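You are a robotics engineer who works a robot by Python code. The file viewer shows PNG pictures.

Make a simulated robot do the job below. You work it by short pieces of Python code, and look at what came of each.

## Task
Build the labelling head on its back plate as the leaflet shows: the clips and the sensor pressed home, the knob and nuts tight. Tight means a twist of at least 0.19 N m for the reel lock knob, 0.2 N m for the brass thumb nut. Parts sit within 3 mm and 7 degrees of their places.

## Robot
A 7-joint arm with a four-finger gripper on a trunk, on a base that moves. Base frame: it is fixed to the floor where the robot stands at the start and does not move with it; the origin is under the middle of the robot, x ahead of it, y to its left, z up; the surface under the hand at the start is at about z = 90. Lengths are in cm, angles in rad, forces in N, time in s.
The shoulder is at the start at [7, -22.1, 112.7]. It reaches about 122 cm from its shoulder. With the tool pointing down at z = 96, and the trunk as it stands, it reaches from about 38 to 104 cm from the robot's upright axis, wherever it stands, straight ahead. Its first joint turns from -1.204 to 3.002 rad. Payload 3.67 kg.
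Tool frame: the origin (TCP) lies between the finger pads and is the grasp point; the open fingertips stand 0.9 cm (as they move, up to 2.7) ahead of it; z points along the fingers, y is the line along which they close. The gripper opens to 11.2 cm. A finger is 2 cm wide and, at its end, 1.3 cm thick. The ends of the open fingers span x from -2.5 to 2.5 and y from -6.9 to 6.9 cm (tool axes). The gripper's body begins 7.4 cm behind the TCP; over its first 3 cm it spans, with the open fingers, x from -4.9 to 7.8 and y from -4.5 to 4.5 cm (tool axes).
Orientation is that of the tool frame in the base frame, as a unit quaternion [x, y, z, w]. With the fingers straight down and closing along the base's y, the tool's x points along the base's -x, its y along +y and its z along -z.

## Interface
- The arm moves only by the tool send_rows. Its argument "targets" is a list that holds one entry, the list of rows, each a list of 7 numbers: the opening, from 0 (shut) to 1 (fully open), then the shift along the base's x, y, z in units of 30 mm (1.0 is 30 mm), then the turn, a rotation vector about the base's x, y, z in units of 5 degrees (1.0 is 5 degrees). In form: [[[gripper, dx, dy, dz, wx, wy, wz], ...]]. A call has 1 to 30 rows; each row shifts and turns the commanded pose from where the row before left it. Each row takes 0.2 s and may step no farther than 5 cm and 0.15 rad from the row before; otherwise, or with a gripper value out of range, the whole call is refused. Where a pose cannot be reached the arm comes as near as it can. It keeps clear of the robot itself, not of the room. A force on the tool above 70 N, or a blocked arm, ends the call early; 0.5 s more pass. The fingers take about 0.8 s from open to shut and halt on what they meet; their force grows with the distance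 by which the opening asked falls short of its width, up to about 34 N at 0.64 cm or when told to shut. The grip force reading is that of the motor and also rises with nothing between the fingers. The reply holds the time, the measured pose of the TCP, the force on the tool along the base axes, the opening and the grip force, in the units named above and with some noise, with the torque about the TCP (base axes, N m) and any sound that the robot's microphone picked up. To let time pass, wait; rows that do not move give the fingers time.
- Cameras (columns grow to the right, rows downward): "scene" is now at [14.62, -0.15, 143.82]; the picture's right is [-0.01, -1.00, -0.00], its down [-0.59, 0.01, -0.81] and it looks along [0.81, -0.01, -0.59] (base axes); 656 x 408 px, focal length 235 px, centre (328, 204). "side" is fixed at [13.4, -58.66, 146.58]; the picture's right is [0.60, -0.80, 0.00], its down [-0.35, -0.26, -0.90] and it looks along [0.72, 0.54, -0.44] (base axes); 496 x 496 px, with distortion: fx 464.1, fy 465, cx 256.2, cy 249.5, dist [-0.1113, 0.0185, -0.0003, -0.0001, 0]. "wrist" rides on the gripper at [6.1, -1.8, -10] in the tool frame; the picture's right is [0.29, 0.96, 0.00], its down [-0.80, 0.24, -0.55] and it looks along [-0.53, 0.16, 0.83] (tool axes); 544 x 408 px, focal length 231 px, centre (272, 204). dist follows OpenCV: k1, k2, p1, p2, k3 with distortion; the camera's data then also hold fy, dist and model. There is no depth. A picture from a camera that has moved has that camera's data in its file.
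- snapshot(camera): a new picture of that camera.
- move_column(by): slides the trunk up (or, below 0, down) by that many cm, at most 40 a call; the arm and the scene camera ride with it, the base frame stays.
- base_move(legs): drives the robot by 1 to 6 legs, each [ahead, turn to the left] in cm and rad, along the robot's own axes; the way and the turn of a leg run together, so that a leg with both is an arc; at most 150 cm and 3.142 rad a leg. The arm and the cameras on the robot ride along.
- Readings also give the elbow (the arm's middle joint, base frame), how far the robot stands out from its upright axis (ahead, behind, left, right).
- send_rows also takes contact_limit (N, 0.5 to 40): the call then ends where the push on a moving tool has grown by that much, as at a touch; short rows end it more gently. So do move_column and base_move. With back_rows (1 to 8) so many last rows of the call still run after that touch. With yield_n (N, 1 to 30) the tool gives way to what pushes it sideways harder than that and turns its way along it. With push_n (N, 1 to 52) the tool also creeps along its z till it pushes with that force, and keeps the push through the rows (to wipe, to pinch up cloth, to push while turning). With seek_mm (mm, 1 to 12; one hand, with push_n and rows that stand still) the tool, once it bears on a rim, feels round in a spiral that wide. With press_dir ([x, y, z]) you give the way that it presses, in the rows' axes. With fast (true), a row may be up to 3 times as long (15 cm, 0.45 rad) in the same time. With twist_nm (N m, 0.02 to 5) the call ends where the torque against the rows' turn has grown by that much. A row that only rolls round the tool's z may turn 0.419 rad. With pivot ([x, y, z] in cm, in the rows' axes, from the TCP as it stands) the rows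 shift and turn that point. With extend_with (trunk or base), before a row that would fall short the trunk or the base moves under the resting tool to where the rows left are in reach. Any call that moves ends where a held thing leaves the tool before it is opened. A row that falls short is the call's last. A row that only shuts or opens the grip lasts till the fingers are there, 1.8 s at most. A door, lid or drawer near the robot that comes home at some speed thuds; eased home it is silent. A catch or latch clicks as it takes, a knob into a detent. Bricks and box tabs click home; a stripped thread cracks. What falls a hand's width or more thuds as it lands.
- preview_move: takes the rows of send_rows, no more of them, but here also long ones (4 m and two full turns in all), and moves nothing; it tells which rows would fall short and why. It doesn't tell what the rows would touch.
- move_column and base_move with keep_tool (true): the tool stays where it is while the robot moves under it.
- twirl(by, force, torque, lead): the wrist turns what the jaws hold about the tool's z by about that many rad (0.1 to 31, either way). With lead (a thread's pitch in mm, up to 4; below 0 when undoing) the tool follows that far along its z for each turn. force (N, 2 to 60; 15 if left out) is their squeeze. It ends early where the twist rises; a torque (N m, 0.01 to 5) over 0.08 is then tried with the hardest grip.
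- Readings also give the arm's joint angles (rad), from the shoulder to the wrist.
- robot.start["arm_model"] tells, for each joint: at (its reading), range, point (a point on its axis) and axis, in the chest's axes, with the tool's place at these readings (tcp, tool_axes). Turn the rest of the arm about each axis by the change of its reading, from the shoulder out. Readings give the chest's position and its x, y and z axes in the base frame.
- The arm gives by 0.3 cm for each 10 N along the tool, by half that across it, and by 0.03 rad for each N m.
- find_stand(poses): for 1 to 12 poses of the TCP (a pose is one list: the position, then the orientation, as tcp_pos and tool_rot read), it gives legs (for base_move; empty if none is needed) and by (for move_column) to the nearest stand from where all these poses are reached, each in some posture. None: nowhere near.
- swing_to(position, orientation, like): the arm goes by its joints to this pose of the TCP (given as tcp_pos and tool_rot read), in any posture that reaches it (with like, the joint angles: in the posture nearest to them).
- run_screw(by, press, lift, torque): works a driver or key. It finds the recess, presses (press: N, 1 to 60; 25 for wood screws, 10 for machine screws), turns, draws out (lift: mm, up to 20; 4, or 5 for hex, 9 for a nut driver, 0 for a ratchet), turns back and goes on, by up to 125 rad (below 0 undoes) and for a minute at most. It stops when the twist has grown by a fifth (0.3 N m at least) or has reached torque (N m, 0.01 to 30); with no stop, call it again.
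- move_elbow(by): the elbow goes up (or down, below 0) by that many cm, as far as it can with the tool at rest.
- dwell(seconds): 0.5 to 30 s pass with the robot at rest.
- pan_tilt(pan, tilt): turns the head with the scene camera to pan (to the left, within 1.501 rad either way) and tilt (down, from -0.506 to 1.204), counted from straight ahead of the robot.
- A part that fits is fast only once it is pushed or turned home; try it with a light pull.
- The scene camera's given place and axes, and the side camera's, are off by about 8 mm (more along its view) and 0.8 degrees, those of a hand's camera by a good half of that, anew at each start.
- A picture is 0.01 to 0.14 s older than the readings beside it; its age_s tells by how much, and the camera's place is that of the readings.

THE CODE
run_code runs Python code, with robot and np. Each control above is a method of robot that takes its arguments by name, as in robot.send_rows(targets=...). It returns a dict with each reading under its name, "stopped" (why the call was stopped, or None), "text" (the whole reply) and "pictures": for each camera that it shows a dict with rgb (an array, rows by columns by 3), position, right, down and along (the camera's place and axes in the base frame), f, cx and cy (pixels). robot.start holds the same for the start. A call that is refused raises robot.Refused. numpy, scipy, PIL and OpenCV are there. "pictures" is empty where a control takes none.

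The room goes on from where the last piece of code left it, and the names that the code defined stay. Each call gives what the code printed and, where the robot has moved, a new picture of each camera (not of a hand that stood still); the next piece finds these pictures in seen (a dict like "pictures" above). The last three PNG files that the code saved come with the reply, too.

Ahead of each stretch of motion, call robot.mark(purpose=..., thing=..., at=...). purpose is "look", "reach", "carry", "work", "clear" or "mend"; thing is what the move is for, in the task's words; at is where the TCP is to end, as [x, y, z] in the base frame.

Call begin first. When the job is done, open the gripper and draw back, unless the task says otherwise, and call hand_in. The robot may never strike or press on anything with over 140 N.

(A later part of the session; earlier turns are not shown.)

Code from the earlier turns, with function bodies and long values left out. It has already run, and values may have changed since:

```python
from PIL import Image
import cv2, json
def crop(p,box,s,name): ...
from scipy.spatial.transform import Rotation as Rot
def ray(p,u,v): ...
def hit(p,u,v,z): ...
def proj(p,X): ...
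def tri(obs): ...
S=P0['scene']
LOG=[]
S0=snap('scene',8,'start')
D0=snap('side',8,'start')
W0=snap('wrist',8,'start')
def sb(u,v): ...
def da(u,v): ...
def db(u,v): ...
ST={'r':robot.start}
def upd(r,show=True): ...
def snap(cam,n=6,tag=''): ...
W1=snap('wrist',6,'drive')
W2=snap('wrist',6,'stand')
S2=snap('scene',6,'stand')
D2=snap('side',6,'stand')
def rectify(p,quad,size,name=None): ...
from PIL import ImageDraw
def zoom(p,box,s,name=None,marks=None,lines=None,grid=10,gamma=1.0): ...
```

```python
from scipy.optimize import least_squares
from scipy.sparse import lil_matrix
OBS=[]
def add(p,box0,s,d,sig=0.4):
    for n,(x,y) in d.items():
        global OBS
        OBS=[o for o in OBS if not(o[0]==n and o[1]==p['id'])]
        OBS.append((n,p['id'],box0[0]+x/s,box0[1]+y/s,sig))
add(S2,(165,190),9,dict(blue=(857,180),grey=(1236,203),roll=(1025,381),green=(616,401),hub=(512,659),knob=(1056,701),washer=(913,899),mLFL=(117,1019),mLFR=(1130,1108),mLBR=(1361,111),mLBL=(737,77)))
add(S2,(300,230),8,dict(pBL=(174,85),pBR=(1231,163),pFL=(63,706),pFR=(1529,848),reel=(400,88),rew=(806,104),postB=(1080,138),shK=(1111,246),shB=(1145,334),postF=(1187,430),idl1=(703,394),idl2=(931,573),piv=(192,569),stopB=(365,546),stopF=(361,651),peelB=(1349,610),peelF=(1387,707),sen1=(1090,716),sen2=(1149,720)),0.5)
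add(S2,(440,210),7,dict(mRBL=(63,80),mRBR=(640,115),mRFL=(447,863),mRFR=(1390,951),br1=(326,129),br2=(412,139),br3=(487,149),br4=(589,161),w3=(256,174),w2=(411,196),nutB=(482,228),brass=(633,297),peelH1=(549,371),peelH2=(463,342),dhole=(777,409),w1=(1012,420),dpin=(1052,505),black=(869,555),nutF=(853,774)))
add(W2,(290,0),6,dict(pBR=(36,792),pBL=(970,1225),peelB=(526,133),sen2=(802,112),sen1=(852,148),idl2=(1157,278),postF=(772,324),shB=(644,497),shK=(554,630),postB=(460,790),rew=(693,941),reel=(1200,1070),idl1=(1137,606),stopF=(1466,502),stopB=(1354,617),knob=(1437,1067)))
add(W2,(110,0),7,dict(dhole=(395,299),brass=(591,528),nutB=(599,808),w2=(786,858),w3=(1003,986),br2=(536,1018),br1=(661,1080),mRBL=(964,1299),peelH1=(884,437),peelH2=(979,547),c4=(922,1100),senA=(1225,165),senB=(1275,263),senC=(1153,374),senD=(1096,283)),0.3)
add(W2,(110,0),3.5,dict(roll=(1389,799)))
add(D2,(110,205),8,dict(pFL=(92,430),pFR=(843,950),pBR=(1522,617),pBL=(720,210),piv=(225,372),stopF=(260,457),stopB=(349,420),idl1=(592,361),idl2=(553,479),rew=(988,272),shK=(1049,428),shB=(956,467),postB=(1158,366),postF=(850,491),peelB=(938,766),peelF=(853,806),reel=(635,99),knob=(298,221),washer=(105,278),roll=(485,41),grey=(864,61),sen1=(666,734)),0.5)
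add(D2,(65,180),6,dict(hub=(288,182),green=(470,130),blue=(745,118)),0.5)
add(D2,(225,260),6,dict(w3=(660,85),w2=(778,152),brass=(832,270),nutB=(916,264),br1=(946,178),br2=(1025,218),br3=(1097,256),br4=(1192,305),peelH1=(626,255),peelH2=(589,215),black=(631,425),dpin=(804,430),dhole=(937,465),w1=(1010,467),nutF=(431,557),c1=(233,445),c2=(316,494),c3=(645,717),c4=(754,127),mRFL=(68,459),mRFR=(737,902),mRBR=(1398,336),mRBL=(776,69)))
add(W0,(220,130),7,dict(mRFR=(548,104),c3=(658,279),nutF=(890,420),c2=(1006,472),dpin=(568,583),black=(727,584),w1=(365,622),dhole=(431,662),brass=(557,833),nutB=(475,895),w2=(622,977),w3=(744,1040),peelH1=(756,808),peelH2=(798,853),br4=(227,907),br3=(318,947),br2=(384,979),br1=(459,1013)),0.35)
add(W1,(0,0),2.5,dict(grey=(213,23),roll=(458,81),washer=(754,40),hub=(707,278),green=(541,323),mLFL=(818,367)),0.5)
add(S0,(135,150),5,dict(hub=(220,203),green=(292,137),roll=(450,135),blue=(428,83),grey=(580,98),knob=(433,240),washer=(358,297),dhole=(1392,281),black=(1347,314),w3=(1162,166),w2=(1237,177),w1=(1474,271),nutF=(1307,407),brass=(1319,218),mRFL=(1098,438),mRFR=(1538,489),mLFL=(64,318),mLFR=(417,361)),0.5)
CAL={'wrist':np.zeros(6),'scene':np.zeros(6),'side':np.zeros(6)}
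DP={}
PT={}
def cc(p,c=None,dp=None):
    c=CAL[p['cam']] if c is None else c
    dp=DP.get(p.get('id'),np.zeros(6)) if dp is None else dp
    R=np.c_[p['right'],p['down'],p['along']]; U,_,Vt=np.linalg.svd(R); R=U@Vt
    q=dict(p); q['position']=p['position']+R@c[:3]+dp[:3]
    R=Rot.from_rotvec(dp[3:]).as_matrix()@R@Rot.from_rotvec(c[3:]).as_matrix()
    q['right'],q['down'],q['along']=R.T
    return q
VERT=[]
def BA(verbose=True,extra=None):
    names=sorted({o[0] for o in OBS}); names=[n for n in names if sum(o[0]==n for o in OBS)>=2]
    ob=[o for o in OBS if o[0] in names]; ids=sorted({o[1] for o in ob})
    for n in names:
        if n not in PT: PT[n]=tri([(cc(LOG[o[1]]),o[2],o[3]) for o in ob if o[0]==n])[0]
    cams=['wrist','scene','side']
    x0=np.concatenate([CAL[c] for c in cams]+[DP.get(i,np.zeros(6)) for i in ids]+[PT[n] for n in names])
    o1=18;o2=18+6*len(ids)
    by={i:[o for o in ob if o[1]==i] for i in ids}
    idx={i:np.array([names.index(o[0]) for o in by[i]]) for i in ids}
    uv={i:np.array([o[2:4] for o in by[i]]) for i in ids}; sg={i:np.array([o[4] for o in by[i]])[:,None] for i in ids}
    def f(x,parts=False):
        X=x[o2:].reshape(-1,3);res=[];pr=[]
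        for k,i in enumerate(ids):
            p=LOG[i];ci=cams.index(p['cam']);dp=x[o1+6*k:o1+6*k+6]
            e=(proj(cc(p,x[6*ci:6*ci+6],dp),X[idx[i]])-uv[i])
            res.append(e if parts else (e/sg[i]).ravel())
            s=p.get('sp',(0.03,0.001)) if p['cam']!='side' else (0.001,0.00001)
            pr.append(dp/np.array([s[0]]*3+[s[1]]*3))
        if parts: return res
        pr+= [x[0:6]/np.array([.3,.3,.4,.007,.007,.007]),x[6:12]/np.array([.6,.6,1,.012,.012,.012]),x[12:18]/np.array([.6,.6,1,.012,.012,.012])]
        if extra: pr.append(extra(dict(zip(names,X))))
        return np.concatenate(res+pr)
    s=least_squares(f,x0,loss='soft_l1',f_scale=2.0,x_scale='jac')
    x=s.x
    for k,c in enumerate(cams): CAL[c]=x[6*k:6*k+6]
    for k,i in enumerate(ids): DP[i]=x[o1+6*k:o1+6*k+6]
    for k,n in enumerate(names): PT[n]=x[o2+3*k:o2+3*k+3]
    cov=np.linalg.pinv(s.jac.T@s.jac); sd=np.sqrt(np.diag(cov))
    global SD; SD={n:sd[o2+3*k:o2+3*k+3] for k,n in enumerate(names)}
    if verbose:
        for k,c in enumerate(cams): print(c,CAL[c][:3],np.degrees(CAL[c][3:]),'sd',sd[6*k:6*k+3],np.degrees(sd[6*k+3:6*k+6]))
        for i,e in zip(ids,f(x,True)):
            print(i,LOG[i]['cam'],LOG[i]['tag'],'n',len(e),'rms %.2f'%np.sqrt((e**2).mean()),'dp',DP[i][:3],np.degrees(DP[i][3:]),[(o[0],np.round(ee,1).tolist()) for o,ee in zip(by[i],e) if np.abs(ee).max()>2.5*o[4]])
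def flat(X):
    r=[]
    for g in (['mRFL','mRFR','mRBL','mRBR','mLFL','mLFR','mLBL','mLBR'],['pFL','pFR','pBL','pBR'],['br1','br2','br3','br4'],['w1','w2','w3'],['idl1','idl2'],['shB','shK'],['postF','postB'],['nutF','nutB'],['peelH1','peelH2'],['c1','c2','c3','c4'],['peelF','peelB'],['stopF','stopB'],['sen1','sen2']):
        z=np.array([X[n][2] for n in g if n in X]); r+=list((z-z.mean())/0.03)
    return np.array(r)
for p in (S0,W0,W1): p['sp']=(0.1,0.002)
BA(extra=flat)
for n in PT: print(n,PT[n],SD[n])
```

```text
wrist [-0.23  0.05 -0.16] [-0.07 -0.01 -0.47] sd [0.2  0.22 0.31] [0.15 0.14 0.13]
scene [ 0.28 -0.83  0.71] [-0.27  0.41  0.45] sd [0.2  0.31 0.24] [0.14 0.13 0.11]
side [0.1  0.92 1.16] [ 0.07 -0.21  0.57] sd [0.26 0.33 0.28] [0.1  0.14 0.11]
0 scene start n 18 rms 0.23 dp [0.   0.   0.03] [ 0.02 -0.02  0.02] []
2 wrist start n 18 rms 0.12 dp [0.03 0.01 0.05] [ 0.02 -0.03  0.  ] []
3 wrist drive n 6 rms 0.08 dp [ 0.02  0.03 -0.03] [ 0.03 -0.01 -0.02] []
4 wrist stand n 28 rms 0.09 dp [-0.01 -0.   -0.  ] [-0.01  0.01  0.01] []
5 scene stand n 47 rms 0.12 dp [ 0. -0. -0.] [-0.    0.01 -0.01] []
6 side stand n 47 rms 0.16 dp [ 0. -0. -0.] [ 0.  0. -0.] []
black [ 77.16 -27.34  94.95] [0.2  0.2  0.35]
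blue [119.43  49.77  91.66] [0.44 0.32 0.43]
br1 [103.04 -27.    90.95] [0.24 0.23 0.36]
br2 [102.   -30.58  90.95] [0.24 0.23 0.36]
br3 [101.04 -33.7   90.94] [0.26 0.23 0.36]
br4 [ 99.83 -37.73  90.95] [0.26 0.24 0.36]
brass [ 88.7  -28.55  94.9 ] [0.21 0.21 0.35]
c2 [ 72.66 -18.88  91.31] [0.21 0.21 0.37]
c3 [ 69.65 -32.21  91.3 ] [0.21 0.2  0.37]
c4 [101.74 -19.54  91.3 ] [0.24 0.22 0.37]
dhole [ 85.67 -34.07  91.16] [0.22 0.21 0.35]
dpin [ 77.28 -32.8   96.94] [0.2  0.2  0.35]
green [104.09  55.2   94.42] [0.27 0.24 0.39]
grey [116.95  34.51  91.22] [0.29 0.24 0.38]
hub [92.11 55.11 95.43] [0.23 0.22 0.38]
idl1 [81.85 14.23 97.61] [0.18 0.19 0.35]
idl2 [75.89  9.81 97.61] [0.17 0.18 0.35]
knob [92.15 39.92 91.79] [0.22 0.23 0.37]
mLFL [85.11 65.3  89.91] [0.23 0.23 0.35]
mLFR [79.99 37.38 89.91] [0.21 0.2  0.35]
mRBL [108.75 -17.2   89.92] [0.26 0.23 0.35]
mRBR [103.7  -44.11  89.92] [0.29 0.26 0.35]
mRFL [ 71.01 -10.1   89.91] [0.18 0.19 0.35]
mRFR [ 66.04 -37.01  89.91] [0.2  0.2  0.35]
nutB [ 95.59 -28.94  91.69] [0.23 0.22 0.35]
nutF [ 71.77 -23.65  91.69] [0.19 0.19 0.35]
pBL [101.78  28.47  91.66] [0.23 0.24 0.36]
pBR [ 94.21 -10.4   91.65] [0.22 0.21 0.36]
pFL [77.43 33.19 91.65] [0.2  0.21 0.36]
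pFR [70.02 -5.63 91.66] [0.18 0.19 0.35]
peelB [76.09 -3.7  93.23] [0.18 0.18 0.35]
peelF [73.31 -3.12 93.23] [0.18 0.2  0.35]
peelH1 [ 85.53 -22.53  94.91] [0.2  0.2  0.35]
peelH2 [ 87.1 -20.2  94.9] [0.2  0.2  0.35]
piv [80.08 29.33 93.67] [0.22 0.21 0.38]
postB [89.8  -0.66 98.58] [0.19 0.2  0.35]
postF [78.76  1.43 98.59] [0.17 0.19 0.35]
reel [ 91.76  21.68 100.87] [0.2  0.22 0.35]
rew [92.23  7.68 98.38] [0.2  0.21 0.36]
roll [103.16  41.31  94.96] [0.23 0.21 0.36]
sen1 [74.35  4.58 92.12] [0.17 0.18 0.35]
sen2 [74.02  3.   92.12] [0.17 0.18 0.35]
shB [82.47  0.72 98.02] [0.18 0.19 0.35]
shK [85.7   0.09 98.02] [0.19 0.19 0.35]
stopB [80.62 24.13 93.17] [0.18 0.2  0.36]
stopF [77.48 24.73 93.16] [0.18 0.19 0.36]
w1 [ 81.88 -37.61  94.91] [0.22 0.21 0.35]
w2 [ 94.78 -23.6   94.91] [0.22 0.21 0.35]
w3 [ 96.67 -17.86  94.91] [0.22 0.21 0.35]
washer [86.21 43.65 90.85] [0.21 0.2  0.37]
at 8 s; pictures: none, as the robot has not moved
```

```python
def Rt(p): return Rot.from_quat(p['quat']).as_matrix()
def ortho(p,O,ex,ey,ar,br,ppc,name=None,grid=1.0,gamma=1.0,marks=None,circ=None):
    # picture resampled on plane O+a*ex+b*ey ; a to right, b down
    q=cc(p); a=np.arange(ar[0],ar[1],1/ppc)+.5/ppc; b=np.arange(br[0],br[1],1/ppc)+.5/ppc
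    A,B=np.meshgrid(a,b); X=np.array(O)+A.reshape(-1,1)*np.array(ex)+B.reshape(-1,1)*np.array(ey)
    uv=proj(q,X).reshape(len(b),len(a),2).astype(np.float32)-.5
    src=p['rgb'] if gamma==1 else (255*(p['rgb']/255.)**gamma).astype(np.uint8)
    im=Image.fromarray(cv2.remap(src,uv[...,0],uv[...,1],cv2.INTER_CUBIC)); d=ImageDraw.Draw(im)
    if grid:
        for x in np.arange(np.ceil(ar[0]/grid)*grid,ar[1],grid):
            d.text(((x-ar[0])*ppc+2,0),'%g'%x,fill=(255,0,255))
            for y in np.arange(np.ceil(br[0]/grid)*grid,br[1],grid):
                X0,Y0=(x-ar[0])*ppc,(y-br[0])*ppc; d.line([(X0-2,Y0),(X0+2,Y0)],fill=(255,0,255)); d.line([(X0,Y0-2),(X0,Y0+2)],fill=(255,0,255))
        for y in np.arange(np.ceil(br[0]/grid)*grid,br[1],grid): d.text((0,(y-br[0])*ppc+2),'%g'%y,fill=(255,0,255))
    for (x,y,r) in (circ or []):
        d.ellipse([(x-r-ar[0])*ppc,(y-r-br[0])*ppc,(x+r-ar[0])*ppc,(y+r-br[0])*ppc],outline=(0,255,0))
    if name: im.save(name)
    return im
print(W1['tcp'],W1['quat'])
# tool pose from the nominal camera pose
for p in (W0,W1,W2):
    R=Rt(p); print(R.T@(p['position']-p['tcp']),np.round(R.T@np.c_[p['right'],p['down'],p['along']],4).T.tolist())
R=Rt(W1)
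ortho(W1,W1['tcp']+2.5*R[:,0],R[:,1],R[:,2],(-10,10),(-9,3),70,'a.png',gamma=0.6)
R=Rt(W0)
ortho(D0,W0['tcp']+2.5*R[:,0],-R[:,1],R[:,2],(-11,11),(-20,3),50,'b.png',gamma=0.6)
```

```text
[ 92.85  52.6  125.54] [-0.48  0.88  0.    0.  ]
Traceback (most recent call last):
  File "code9", line 23, in <module>
    R=Rt(p); print(R.T@(p['position']-p['tcp']),np.round(R.T@np.c_[p['right'],p['down'],p['along']],4).T.tolist())
  File "code9", line 2, in Rt
    def Rt(p): return Rot.from_quat(p['quat']).as_matrix()
                                    ~^^^^^^^^
KeyError: 'quat'
at 8 s; pictures: none, as the robot has not moved
```

```python
for p in (S0,D0,W0): p['tcp']=np.array(robot.start['tcp_pos']); p['quat']=np.array(robot.start['tool_rot']); p['width']=11.2
for p in (W0,W1,W2):
    R=Rt(p); print(R.T@(p['position']-p['tcp']),np.round(R.T@np.c_[p['right'],p['down'],p['along']],4).T.tolist())
R=Rt(W1)
ortho(W1,W1['tcp']+2.5*R[:,0],R[:,1],R[:,2],(-10,10),(-9,3),70,'a.png',gamma=0.6)
R=Rt(W0)
ortho(D0,W0['tcp']+2.5*R[:,0],-R[:,1],R[:,2],(-11,11),(-20,3),50,'b.png',gamma=0.6)
```

```text
[ 6.04 -1.75 -9.86] [[0.2884, 0.9575, -0.0009], [-0.7984, 0.24, -0.5523], [-0.5286, 0.16, 0.8336]]
[ 5.93 -1.82 -9.83] [[0.2895, 0.9572, -0.0007], [-0.7968, 0.2406, -0.5544], [-0.5304, 0.1611, 0.8323]]
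[ 6.01 -1.76 -9.73] [[0.29, 0.957, 0.0019], [-0.7962, 0.2424, -0.5544], [-0.531, 0.1593, 0.8323]]
at 8 s; pictures: a.png, b.png
```

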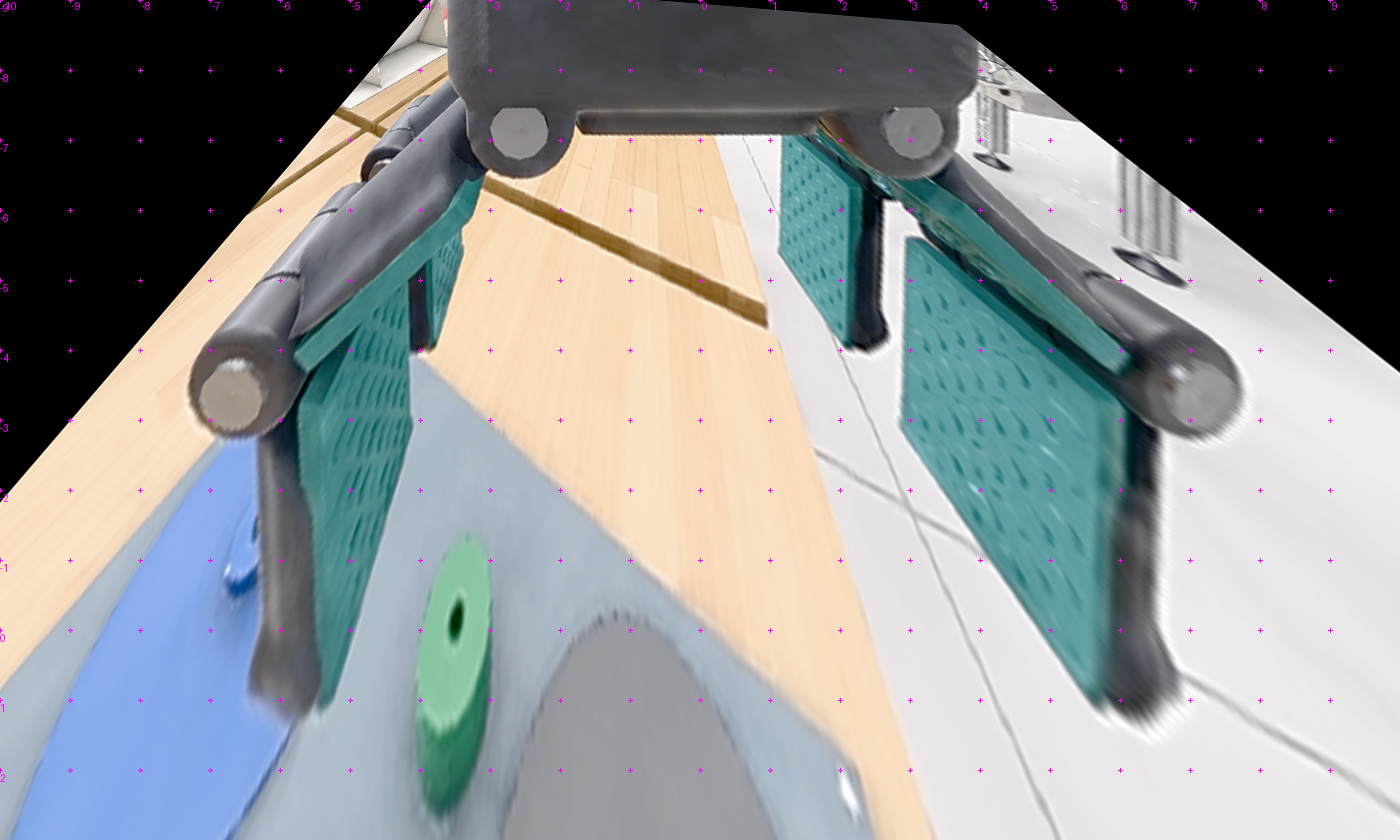

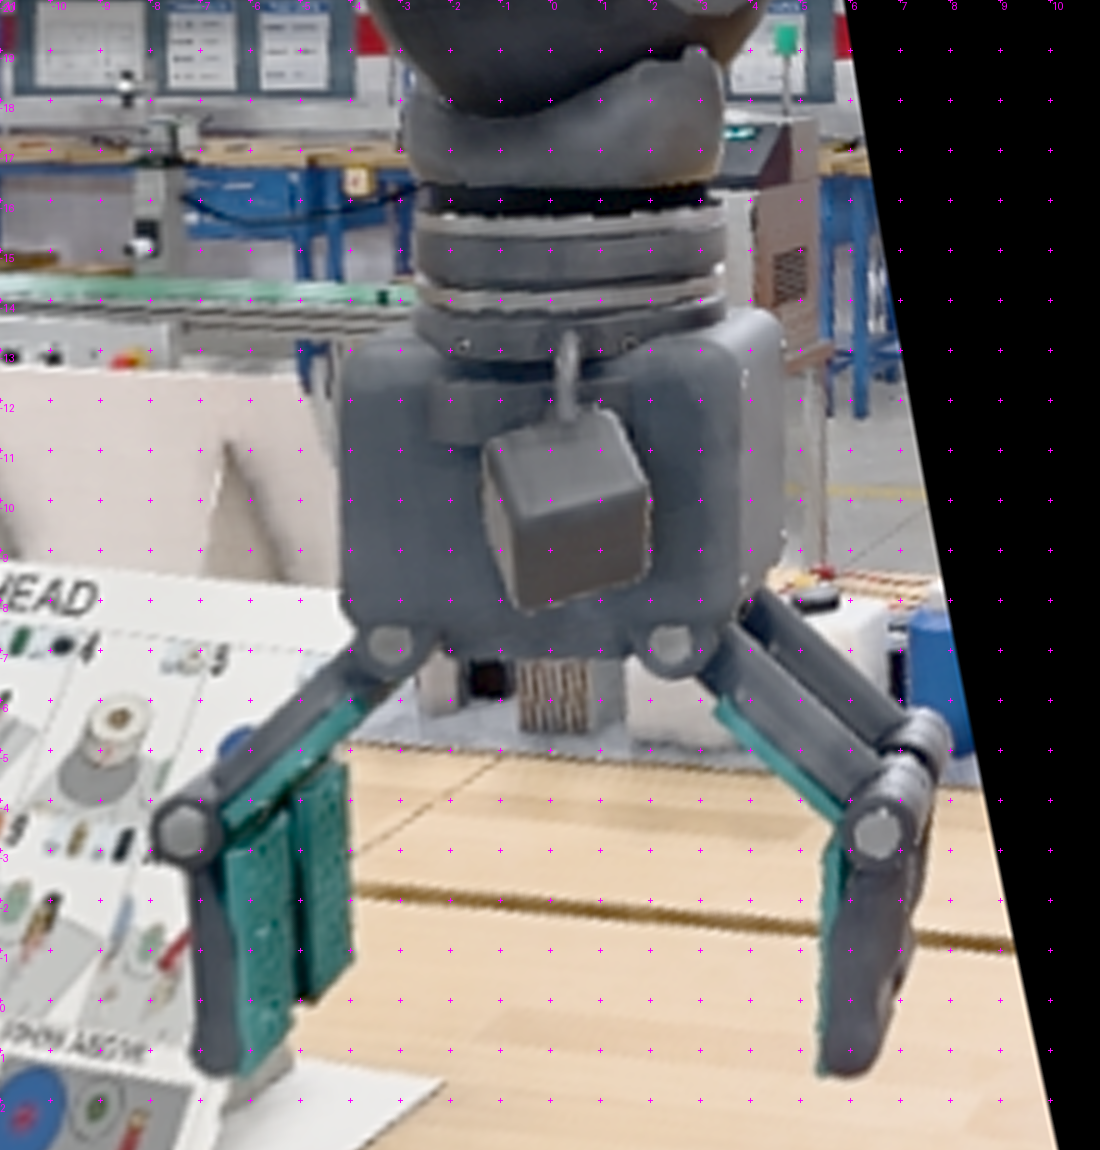

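```python
zoom(W1,(110,90,200,215),12,'a.png',gamma=0.6);zoom(W1,(340,165,470,305),10,'b.png',gamma=0.6)
im=Image.new('RGB',(1600,800))
im.paste(zoom(W1,(150,225,225,295),6,gamma=0.7),(0,0));im.paste(zoom(W1,(415,280,490,350),6,gamma=0.7),(460,0))
im.paste(zoom(W1,(45,105,120,165),6,gamma=0.7),(0,430));im.paste(zoom(W1,(440,215,515,275),6,gamma=0.7),(460,430));im.save('c.png')
```

```text
at 8 s; pictures: a.png, b.png, c.png
```

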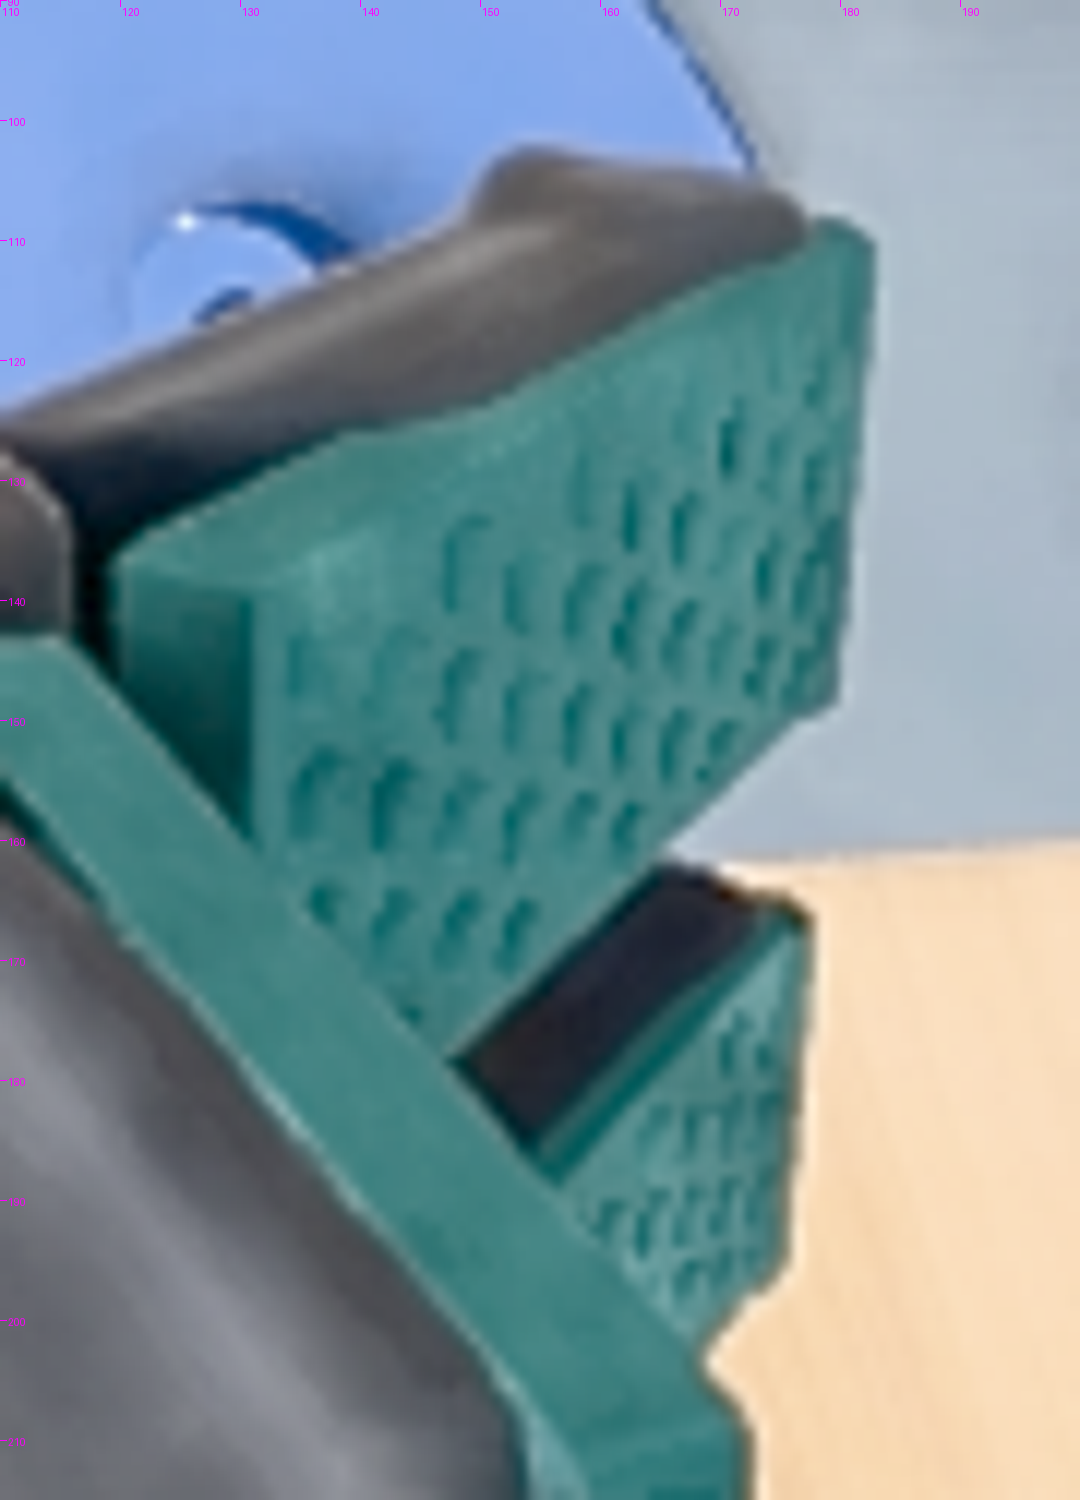

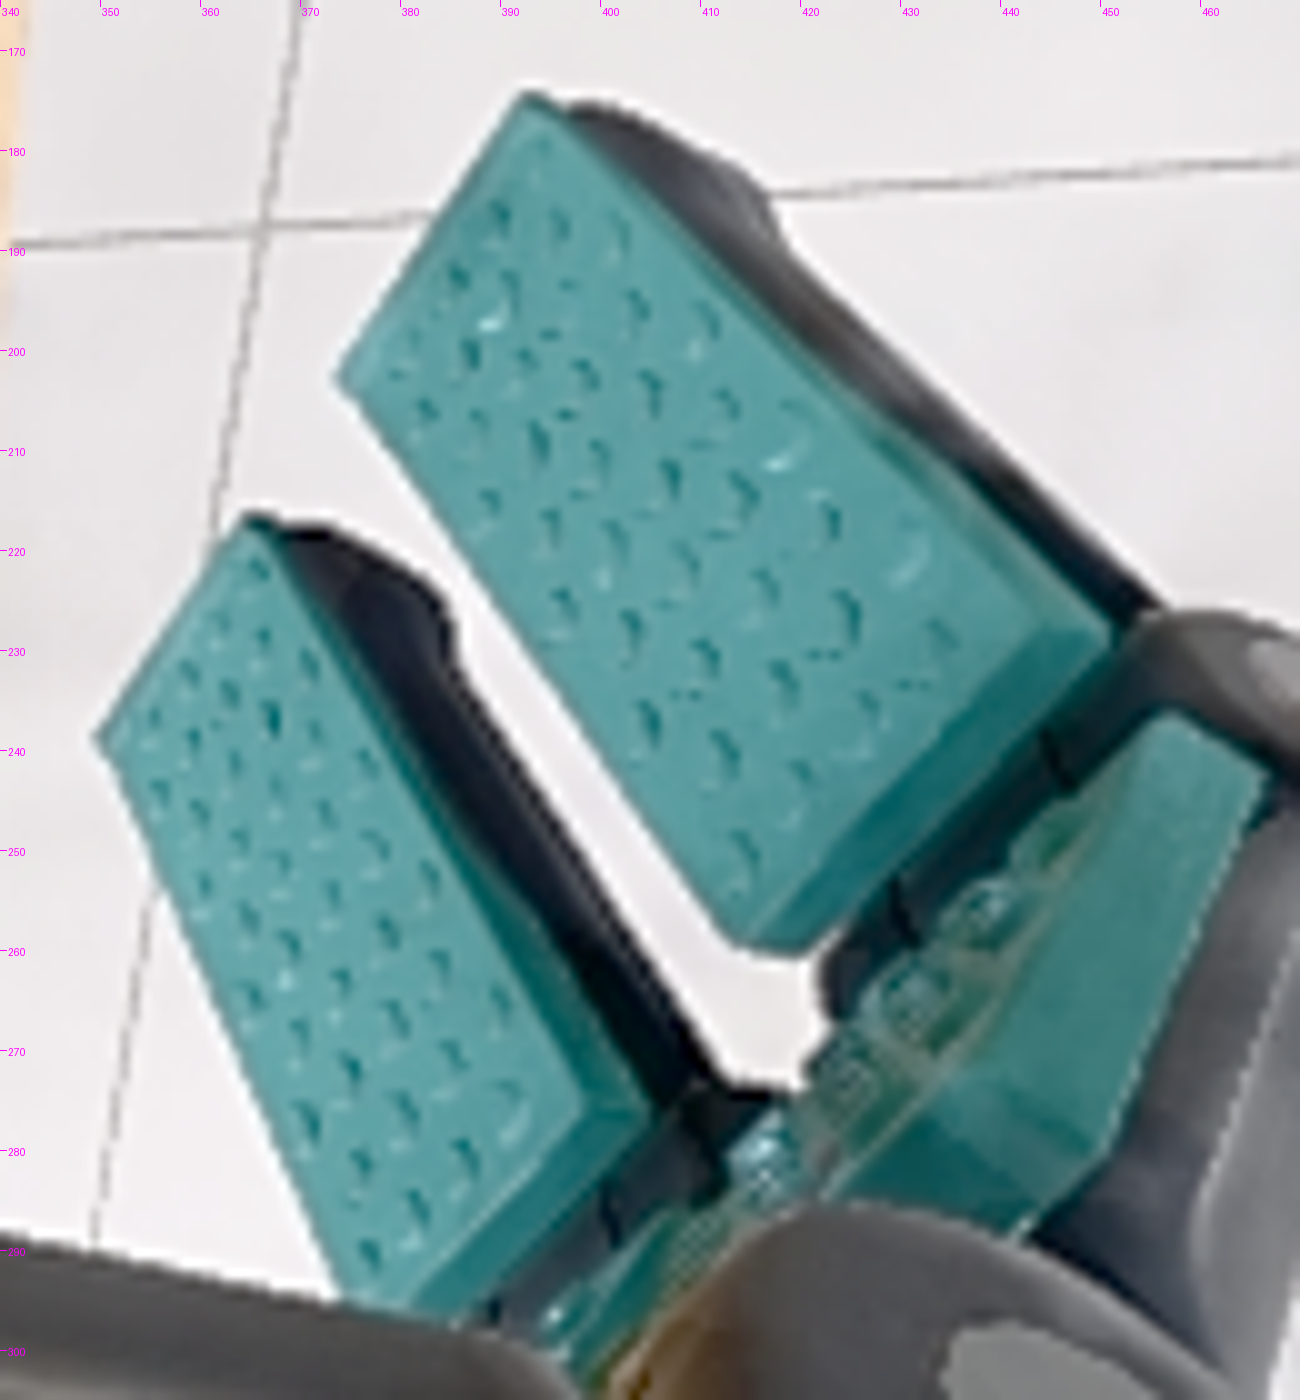

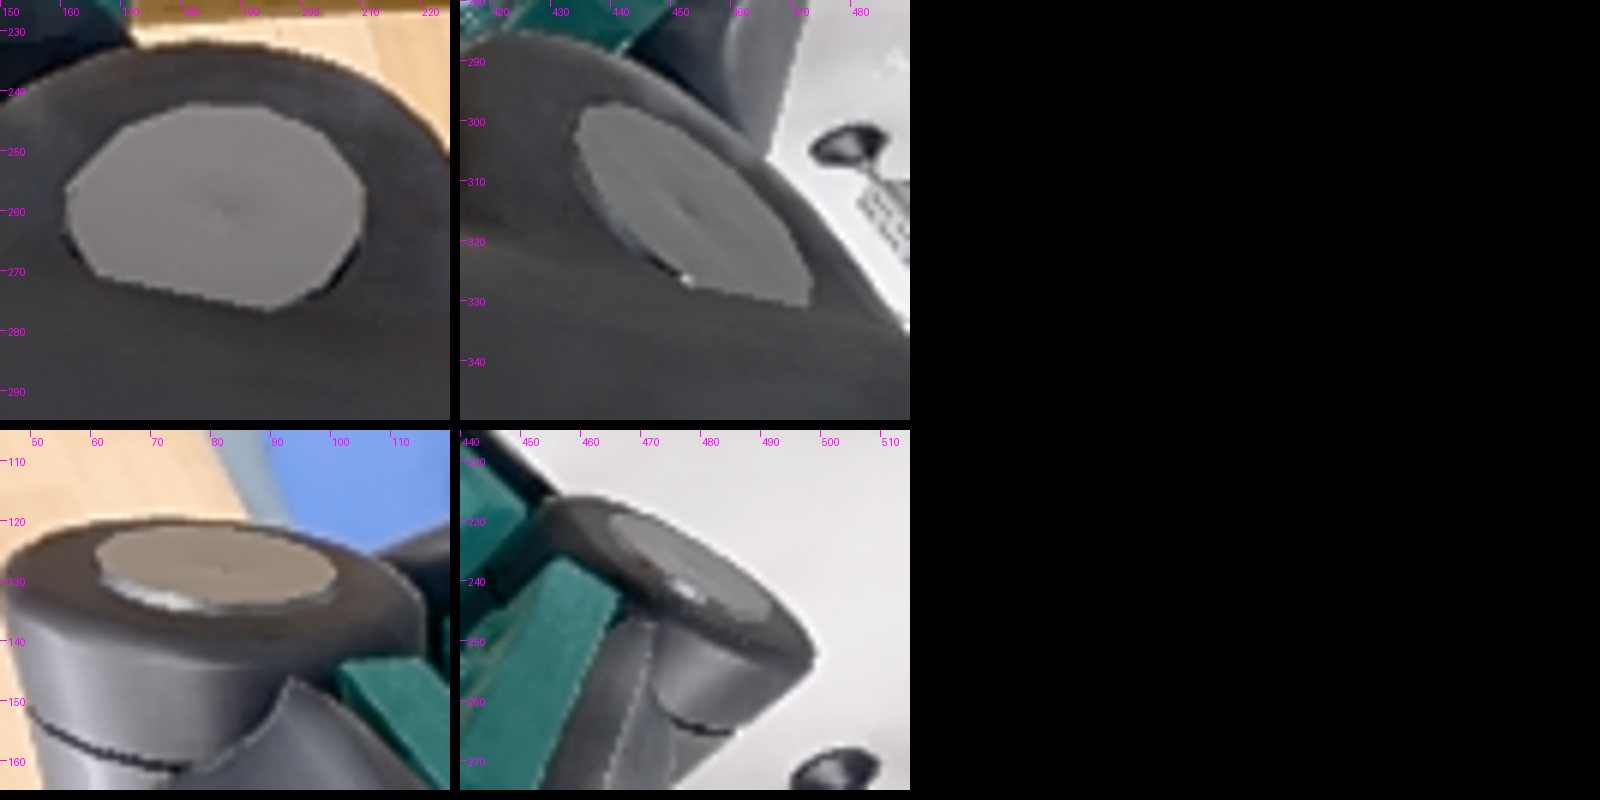

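```python
RN=np.array([[0.2893,0.9572,0.0],[-0.7971,0.2409,-0.5537],[-0.5300,0.1602,0.8327]]).T
U,_,Vt=np.linalg.svd(RN);RN=U@Vt
TN=np.array([6.0,-1.78,-9.82])
FUV=np.array([(182.9,110.0),(179.6,148.7),(177.7,166.7),(175.4,195.7),(392.3,174.2),(373.3,202.9),(364.5,216.5),(349.4,239.0),(130.8,139.8),(444.0,227.8),(413.6,259.4),(398.0,275.8),(187.6,259.4),(453.0,314.5),(82.0,127.7),(478.0,237.3)])
def fpts(g):
    a,b,zr,xh,yh,zh,xk,yk,zk,w,zt=g
    return np.array([(a,-w,zt),(b,-w,zt),(-b,-w,zt),(-a,-w,zt),(a,w,zt),(b,w,zt),(-b,w,zt),(-a,w,zt),(a,-w,zr),(a,w,zr),(b,w,zr),(-b,w,zr),(xh,-yh,zh),(xh,yh,zh),(xk,-yk,zk),(xk,yk,zk)])
def toolcam(c):
    return cc(dict(cam='wrist',position=TN,right=RN[:,0],down=RN[:,1],along=RN[:,2],f=231.2,cx=272.,cy=204.),c,np.zeros(6))
def ff(x,wr):
    return np.r_[(proj(toolcam(x[:6]),fpts(x[6:]))-FUV).ravel()/0.6,(x[15]-5.6)/.02,(x[16]-.9)/.03,(x[3:6]-CAL['wrist'][3:])/wr]
for wr in (0.0025,1):
    s=least_squares(ff,np.r_[np.zeros(6),2.45,.55,-3.1,2.6,2.8,-7.1,2.6,6.9,-3.4,5.6,.9],args=(wr,),loss='soft_l1')
    sd=np.sqrt(np.diag(np.linalg.inv(s.jac.T@s.jac)))
    print(s.x[:3],np.degrees(s.x[3:6]),s.x[6:],'sd',sd[:3],np.degrees(sd[3:6])); print(toolcam(s.x[:6])['position']); print((s.fun[:32]*.6).reshape(-1,2).T)
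```

```text
[-0.48  0.36 -0.57] [ 0.14 -0.04 -0.41] [ 2.46  0.53 -3.63  2.56  2.77 -7.69  2.56  6.86 -3.89  5.6   0.9 ] sd [0.04 0.06 0.06] [0.24 0.14 0.07]
[  5.87  -2.24 -10.49]
[[-0.22 -0.35 -0.09 -0.43  0.19  0.45  0.08  0.27  2.9  -0.1  -1.04 -0.05 -0.01  0.02 -0.01  0.01]
 [-0.47 -0.85 -0.46  0.   -0.1  -0.36 -0.06  0.06  1.35 -0.66  1.64  1.04  0.06 -0.07  0.02 -0.03]]
[-0.39  0.54 -0.58] [ 0.92 -0.33 -0.3 ] [ 2.45  0.53 -3.68  2.59  2.66 -7.84  2.54  6.81 -3.97  5.6   0.9 ] sd [0.1  0.08 0.06] [0.33 0.37 0.09]
[  5.76  -2.12 -10.6 ]
[[-0.29 -0.34 -0.08 -0.38 -0.45  0.28  0.01  0.51  1.63 -0.1  -0.55  0.45  0.05 -0.06 -0.04  0.05]
 [ 0.11 -0.74 -0.28  0.04 -0.25 -0.5   0.02  0.26  0.24 -1.5   1.28  1.16 -0.27  0.35  0.14 -0.19]]
at 8 s; pictures: none, as the robot has not moved
```

```python
G=np.r_[2.45,.53,-3.6,2.56,2.8,-7.7,2.56,6.9,-3.9,5.6,.9,0,0,0]
FS=np.ones((16,1))*0.6; FS[8:12]=2.0
def BA(verbose=True,extra=flat,show=None):
    global G,SD
    names=sorted({o[0] for o in OBS}); names=[n for n in names if sum(o[0]==n for o in OBS)>=2]
    ob=[o for o in OBS if o[0] in names]; ids=sorted({o[1] for o in ob})
    for n in names:
        if n not in PT: PT[n]=tri([(cc(LOG[o[1]]),o[2],o[3]) for o in ob if o[0]==n])[0]
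    cams=['wrist','scene','side']
    x0=np.concatenate([CAL[c] for c in cams]+[G]+[DP.get(i,np.zeros(6)) for i in ids]+[PT[n] for n in names])
    o1=32;o2=o1+6*len(ids)
    by={i:[o for o in ob if o[1]==i] for i in ids}
    idx={i:np.array([names.index(o[0]) for o in by[i]]) for i in ids}
    uv={i:np.array([o[2:4] for o in by[i]]) for i in ids}; sg={i:np.array([o[4] for o in by[i]])[:,None] for i in ids}
    cache={}
    def cam(i,c,dp):
        key=(c.tobytes(),dp.tobytes())
        e=cache.setdefault(i,{})
        if key not in e:
            if len(e)>20: e.clear()
            e[key]=cc(LOG[i],c,dp)
        return e[key]
    def f(x,parts=False):
        X=x[o2:].reshape(-1,3);res=[];pr=[]
        for k,i in enumerate(ids):
            p=LOG[i];ci=cams.index(p['cam']);dp=x[o1+6*k:o1+6*k+6]
            e=(proj(cam(i,x[6*ci:6*ci+6],dp),X[idx[i]])-uv[i])
            res.append(e if parts else (e/sg[i]).ravel())
            s=p.get('sp',(0.02,0.0007)) if p['cam']!='side' else (0.001,0.00001)
            pr.append(dp/np.array([s[0]]*3+[s[1]]*3))
        if parts: return res
        pr+= [x[0:6]/np.array([.4,.4,.5,.007,.007,.007]),x[6:12]/np.array([.6,.6,1,.012,.012,.012]),x[12:18]/np.array([.6,.6,1,.012,.012,.012])]
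        g=x[18:32]
        pr.append(((proj(toolcam(x[:6]),fpts(g[:11])+g[11:])-FUV)/FS).ravel())
        pr.append(np.r_[(g[9]-5.6)/.06,(g[10]-.9)/.01,g[11:]/np.array([.06,.06,.25])])
        if extra: pr.append(extra(dict(zip(names,X))))
        return np.concatenate(res+pr)
    s=least_squares(f,x0,loss='soft_l1',f_scale=2.0,x_scale='jac',max_nfev=15,ftol=1e-5)
    x=s.x; G=x[18:32]
    for k,c in enumerate(cams): CAL[c]=x[6*k:6*k+6]
    for k,i in enumerate(ids): DP[i]=x[o1+6*k:o1+6*k+6]
    for k,n in enumerate(names): PT[n]=x[o2+3*k:o2+3*k+3]
    cov=np.linalg.pinv(s.jac.T@s.jac); sd=np.sqrt(np.diag(cov))
    SD={n:sd[o2+3*k:o2+3*k+3] for k,n in enumerate(names)}
    if verbose:
        for k,c in enumerate(cams[:1]): print(c,CAL[c][:3],np.degrees(CAL[c][3:]),'sd',sd[6*k:6*k+3],np.degrees(sd[6*k+3:6*k+6]))
        print('G',G,'sd',sd[29:32])
        for i,e in zip(ids,f(x,True)):
            bad=[(o[0],np.round(ee,1).tolist()) for o,ee in zip(by[i],e) if np.abs(ee).max()>2.5*o[4]]
            if show is None or i>=show or bad: print(i,LOG[i]['cam'],LOG[i]['tag'],'n',len(e),'rms %.2f'%np.sqrt((e**2).mean()),'dp',DP[i][:3],np.degrees(DP[i][3:]),bad)
BA()
def plateframe():
    ey=(PT['pFL']-PT['pFR']+PT['pBL']-PT['pBR']);ey[2]=0;ey/=np.linalg.norm(ey);ex=np.cross(ey,[0,0,1]);O=np.mean([PT[k] for k in ('pFL','pFR','pBL','pBR')],0)
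    return O,ex,ey
O,ex,ey=plateframe();print(O,np.degrees(np.arctan2(ex[1],ex[0])))
for n in 'pFL pFR pBL pBR piv stopF stopB reel rew idl1 idl2 postF shB shK postB sen1 sen2 peelF peelB'.split(): d=PT[n]-O; print(n,PT[n],np.array([d@ex,d@ey,d[2]]))
for n in 'dhole dpin w1 black brass mRFL'.split(): print(n,PT[n],SD[n])
ortho(W0,[0,0,PT['dhole'][2]],[0,-1,0],[-1,0,0],(24,42),(-92,-72),40,'a.png')
ortho(W2,[0,0,PT['dhole'][2]],[0,-1,0],[-1,0,0],(24,42),(-92,-72),40,'b.png')
```

```text
wrist [-0.29  0.1  -0.16] [-0.07 -0.01 -0.45] sd [0.1  0.15 0.25] [0.14 0.12 0.07]
G [ 2.4   0.51 -3.49  2.52  2.71 -7.42  2.52  6.68 -3.74  5.44  0.9   0.16  0.14  0.15] sd [0.11 0.1  0.23]
0 scene start n 18 rms 0.23 dp [-0.    0.    0.03] [ 0.02 -0.02  0.02] []
2 wrist start n 18 rms 0.12 dp [0.01 0.01 0.05] [ 0.03 -0.01  0.01] []
3 wrist drive n 6 rms 0.07 dp [ 0.01  0.03 -0.03] [ 0.02 -0.   -0.02] []
4 wrist stand n 28 rms 0.09 dp [-0.01  0.   -0.  ] [0.   0.03 0.02] []
5 scene stand n 47 rms 0.12 dp [ 0. -0.  0.] [-0.    0.   -0.01] []
6 side stand n 47 rms 0.16 dp [ 0. -0. -0.] [ 0. -0. -0.] []
[85.9  11.4  91.66] -10.9231518759836
pFL [77.47 33.19 91.65] [-12.41  19.8   -0.  ]
pFR [70.04 -5.64 91.66] [-12.34 -19.74   0.  ]
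pBL [101.84  28.47  91.66] [12.41 19.78  0.01]
pBR [ 94.26 -10.43  91.65] [ 12.34 -19.85  -0.  ]
piv [80.11 29.33 93.68] [-9.08 16.51  2.02]
stopF [77.52 24.73 93.17] [-10.76  11.51   1.51]
stopB [80.66 24.13 93.17] [-7.56 11.51  1.52]
reel [ 91.81  21.68 100.87] [ 3.86 11.22  9.21]
rew [92.28  7.67 98.38] [ 6.97 -2.45  6.72]
idl1 [81.9  14.22 97.61] [-4.47  2.02  5.96]
idl2 [75.92  9.8  97.61] [-9.49 -3.46  5.95]
postF [78.8   1.42 98.59] [ -5.08 -11.15   6.93]
shB [82.51  0.7  98.02] [ -1.3  -11.14   6.36]
shK [85.74  0.08 98.02] [  1.99 -11.14   6.37]
postB [89.84 -0.68 98.58] [  6.16 -11.11   6.92]
sen1 [74.38  4.58 92.12] [-10.02  -8.88   0.46]
sen2 [74.06  2.99 92.12] [-10.03 -10.5    0.47]
peelF [73.35 -3.14 93.23] [ -9.57 -16.65   1.57]
peelB [76.13 -3.71 93.22] [ -6.73 -16.69   1.57]
dhole [ 85.7  -34.1   91.17] [0.15 0.13 0.29]
dpin [ 77.31 -32.82  96.95] [0.15 0.13 0.29]
w1 [ 81.91 -37.64  94.91] [0.16 0.13 0.29]
black [ 77.19 -27.37  94.95] [0.15 0.12 0.29]
brass [ 88.73 -28.58  94.91] [0.15 0.13 0.29]
mRFL [ 71.04 -10.11  89.91] [0.14 0.13 0.29]
at 8 s; pictures: a.png, b.png
```

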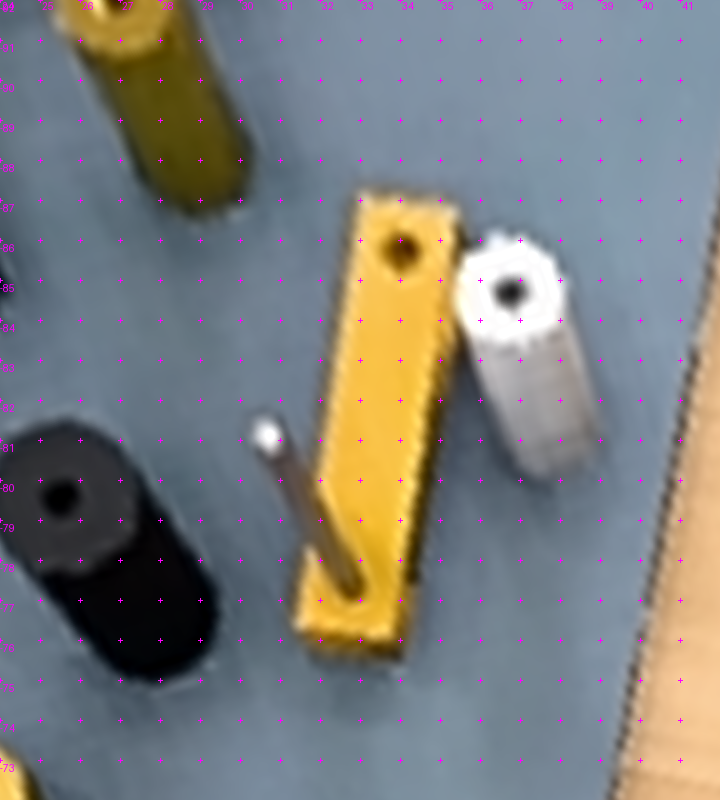

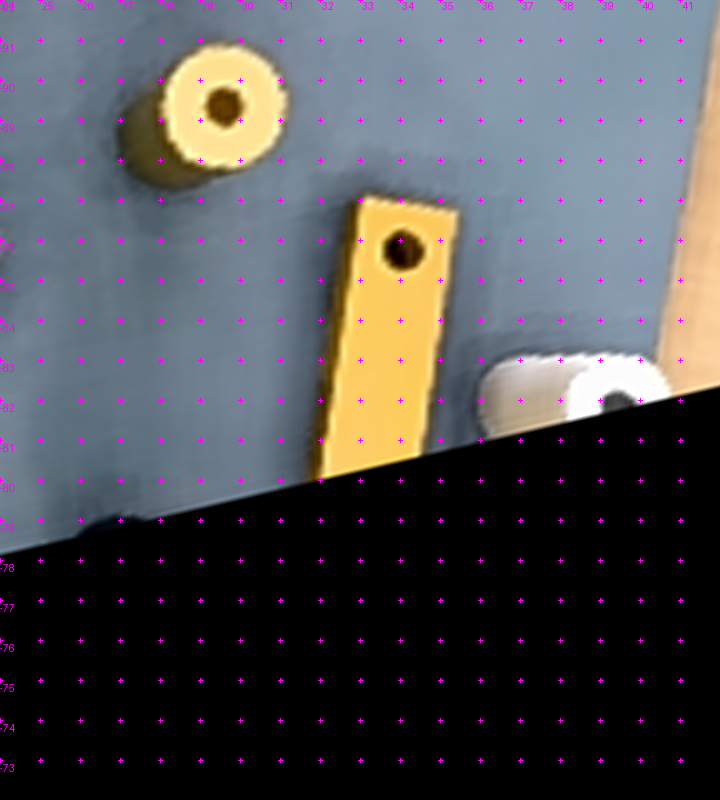

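```python
R0=np.diag([-1.,1,-1])
def Rz(d): return Rot.from_euler('z',d,degrees=True).as_matrix()
def Rpsi(d): return Rz(d)@R0
def tip(w): return 2.7-(5.5-np.sqrt(5.5**2-(w/2-1.5)**2))
REL=[]
def toolpose(p):
    Rc=np.c_[p['right'],p['down'],p['along']];U,_,Vt=np.linalg.svd(Rc);Rc=U@Vt
    R=Rc@RN.T; return p['position']-R@TN,R
def pose():
    return toolpose(robot.snapshot(camera='wrist')['pictures']['wrist'])
def yaw(R): return np.degrees(np.arctan2(-R[1,0],-R[0,0]))
def tilt(R): return np.degrees(np.array([R[0,2],R[1,2]]))
ST['g']=1.0; ST['psi']=-4.0
def brief(r):
    ST['r']=r
    p=robot.snapshot(camera='wrist')['pictures']['wrist']; P,R=toolpose(p)
    Rr=Rot.from_quat(r['tool_rot']).as_matrix()
    REL.append(np.r_[R.T@(np.array(r['tcp_pos'])-P),Rot.from_matrix(R.T@Rr).as_rotvec()])
    y=yaw(R); ST['psi']+=(y-ST['psi']+180)%360-180
    extra=[l for l in r['text'].split('\n') if not l.startswith(('clock','tcp_pos','tool_rot','ft_force','torque:','width','grasp_force','joint angles','elbow','trunk','robot x','stands out','chest','head pan'))]
    print('t%.1f'%r['clock'],'P',P,'psi %.2f'%ST['psi'],'tilt',tilt(R),'F',r['ft_force'],'T',r['torque'],'w',r['width'],'gf',r['grasp_force'],'| stop:',r['stopped'],extra)
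    return r
def plan(wps,v=4.2,blend=3.0,end=0.35,start=0.5,hold=0,keep_tilt=False,P0=None):
    # wps: (pos,psi,opening cm or None[,tilt rotvec deg]); returns rows
    P,R=pose() if P0 is None else P0
    ps=ST['psi']+(yaw(R)-ST['psi']+180)%360-180
    t0=np.degrees(Rot.from_matrix(R@Rpsi(ps).T).as_rotvec())
    Q=[np.r_[P,ps,ST['g']*11.2,t0]]
    for w in wps:
        Q.append(np.r_[w[0],Q[-1][3] if w[1] is None else w[1],Q[-1][4] if w[2] is None else w[2],w[3] if len(w)>3 else (t0 if keep_tilt else np.zeros(3))])
    Q=np.array(Q); pts=[Q[0]]
    for i in range(1,len(Q)-1):
        a,b,c=Q[i-1],Q[i],Q[i+1]; la=np.linalg.norm((b-a)[:3]);lc=np.linalg.norm((c-b)[:3])
        bl=blend[i-1] if hasattr(blend,'__len__') else blend
        A=b+(a-b)*min(.5,bl/max(la,1e-6));C=b+(c-b)*min(.5,bl/max(lc,1e-6))
        for t in np.linspace(0,1,12): pts.append((1-t)**2*A+2*t*(1-t)*b+t*t*C)
    pts.append(Q[-1]);pts=np.array(pts);d=np.diff(pts,axis=0)
    ds=np.maximum(np.linalg.norm(d[:,:3],axis=1)/v,np.sqrt(d[:,3]**2+(d[:,5:]**2).sum(1))/7.9)+1e-9
    s=np.r_[0,np.cumsum(ds)];L=s[-1]
    for n in range(1,60):
        st=np.array([min(1,start*(k+1),end*(n-k)) for k in range(n)])
        if st.sum()>=L: break
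    ss=np.cumsum(st)/st.sum()*L
    X=np.array([np.interp(ss,s,pts[:,k]) for k in range(8)]).T
    rows=[];Pp,Rp=P,R
    for x in X:
        Rn=Rot.from_rotvec(np.radians(x[5:])).as_matrix()@Rpsi(x[3])
        rows.append([float(np.clip(x[4]/11.2,0,1))]+list((x[:3]-Pp)/3)+list(np.degrees(Rot.from_matrix(Rn@Rp.T).as_rotvec())/5)); Pp,Rp=x[:3],Rn
    rows+=[[rows[-1][0],0,0,0,0,0,0]]*hold
    return [[float(a) for a in r] for r in rows],X[-1][3]
def send(rows,**k):
    r=robot.send_rows(targets=[rows],**k); ST['g']=rows[-1][0]; return brief(r)
def go(wps,kw={},**k):
    rows,ps=plan(wps,**k)
    while len(rows)>30:
        r=send(rows[:30],**kw); rows=rows[30:]
        if r['stopped']: return r
    r=robot.send_rows(targets=[rows],**kw); ST['g']=rows[-1][0]
    if not r['stopped']: ST['psi']=ps
    return brief(r)
def pv(wps,**k):
    rows,_=plan(wps,**k); print(len(rows),robot.preview_move(targets=[rows[:30]])['text'])
wp=[([78.5,-31.5,106],-8.6,9.0)]
pv(wp)
robot.mark(purpose='reach',thing='dancer arm',at=[77.7,-32.9,92.8])
r=go(wp); print(r['joint angles'],r['elbow'],r['chest position'])
W3=snap('wrist',6,'over dancer'); zoom(W3,(0,0,544,408),2.8,'a.png',marks=[(*proj(cc(W3),PT[n])[0],n) for n in PT],grid=20)
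```

```text
8 every row is in reach
t9.7 P [ 78.2  -31.77 106.09] psi -8.44 tilt [0.07 0.05] F [0.0, 0.1, 1.0] T [-0.03, 0.01, 0.01] w 8.99 gf 0.0 | stop: None ["joints allow a turn about the tool's z of: [4.712, -2.443]"]
[2.775, 0.129, -0.806, 2.028, 0.253, -0.784, -0.902] [59.35, -0.75, 159.8] [33.85, 32.49, 112.77]
at 10 s; pictures: scene, wrist, side, a.png
```

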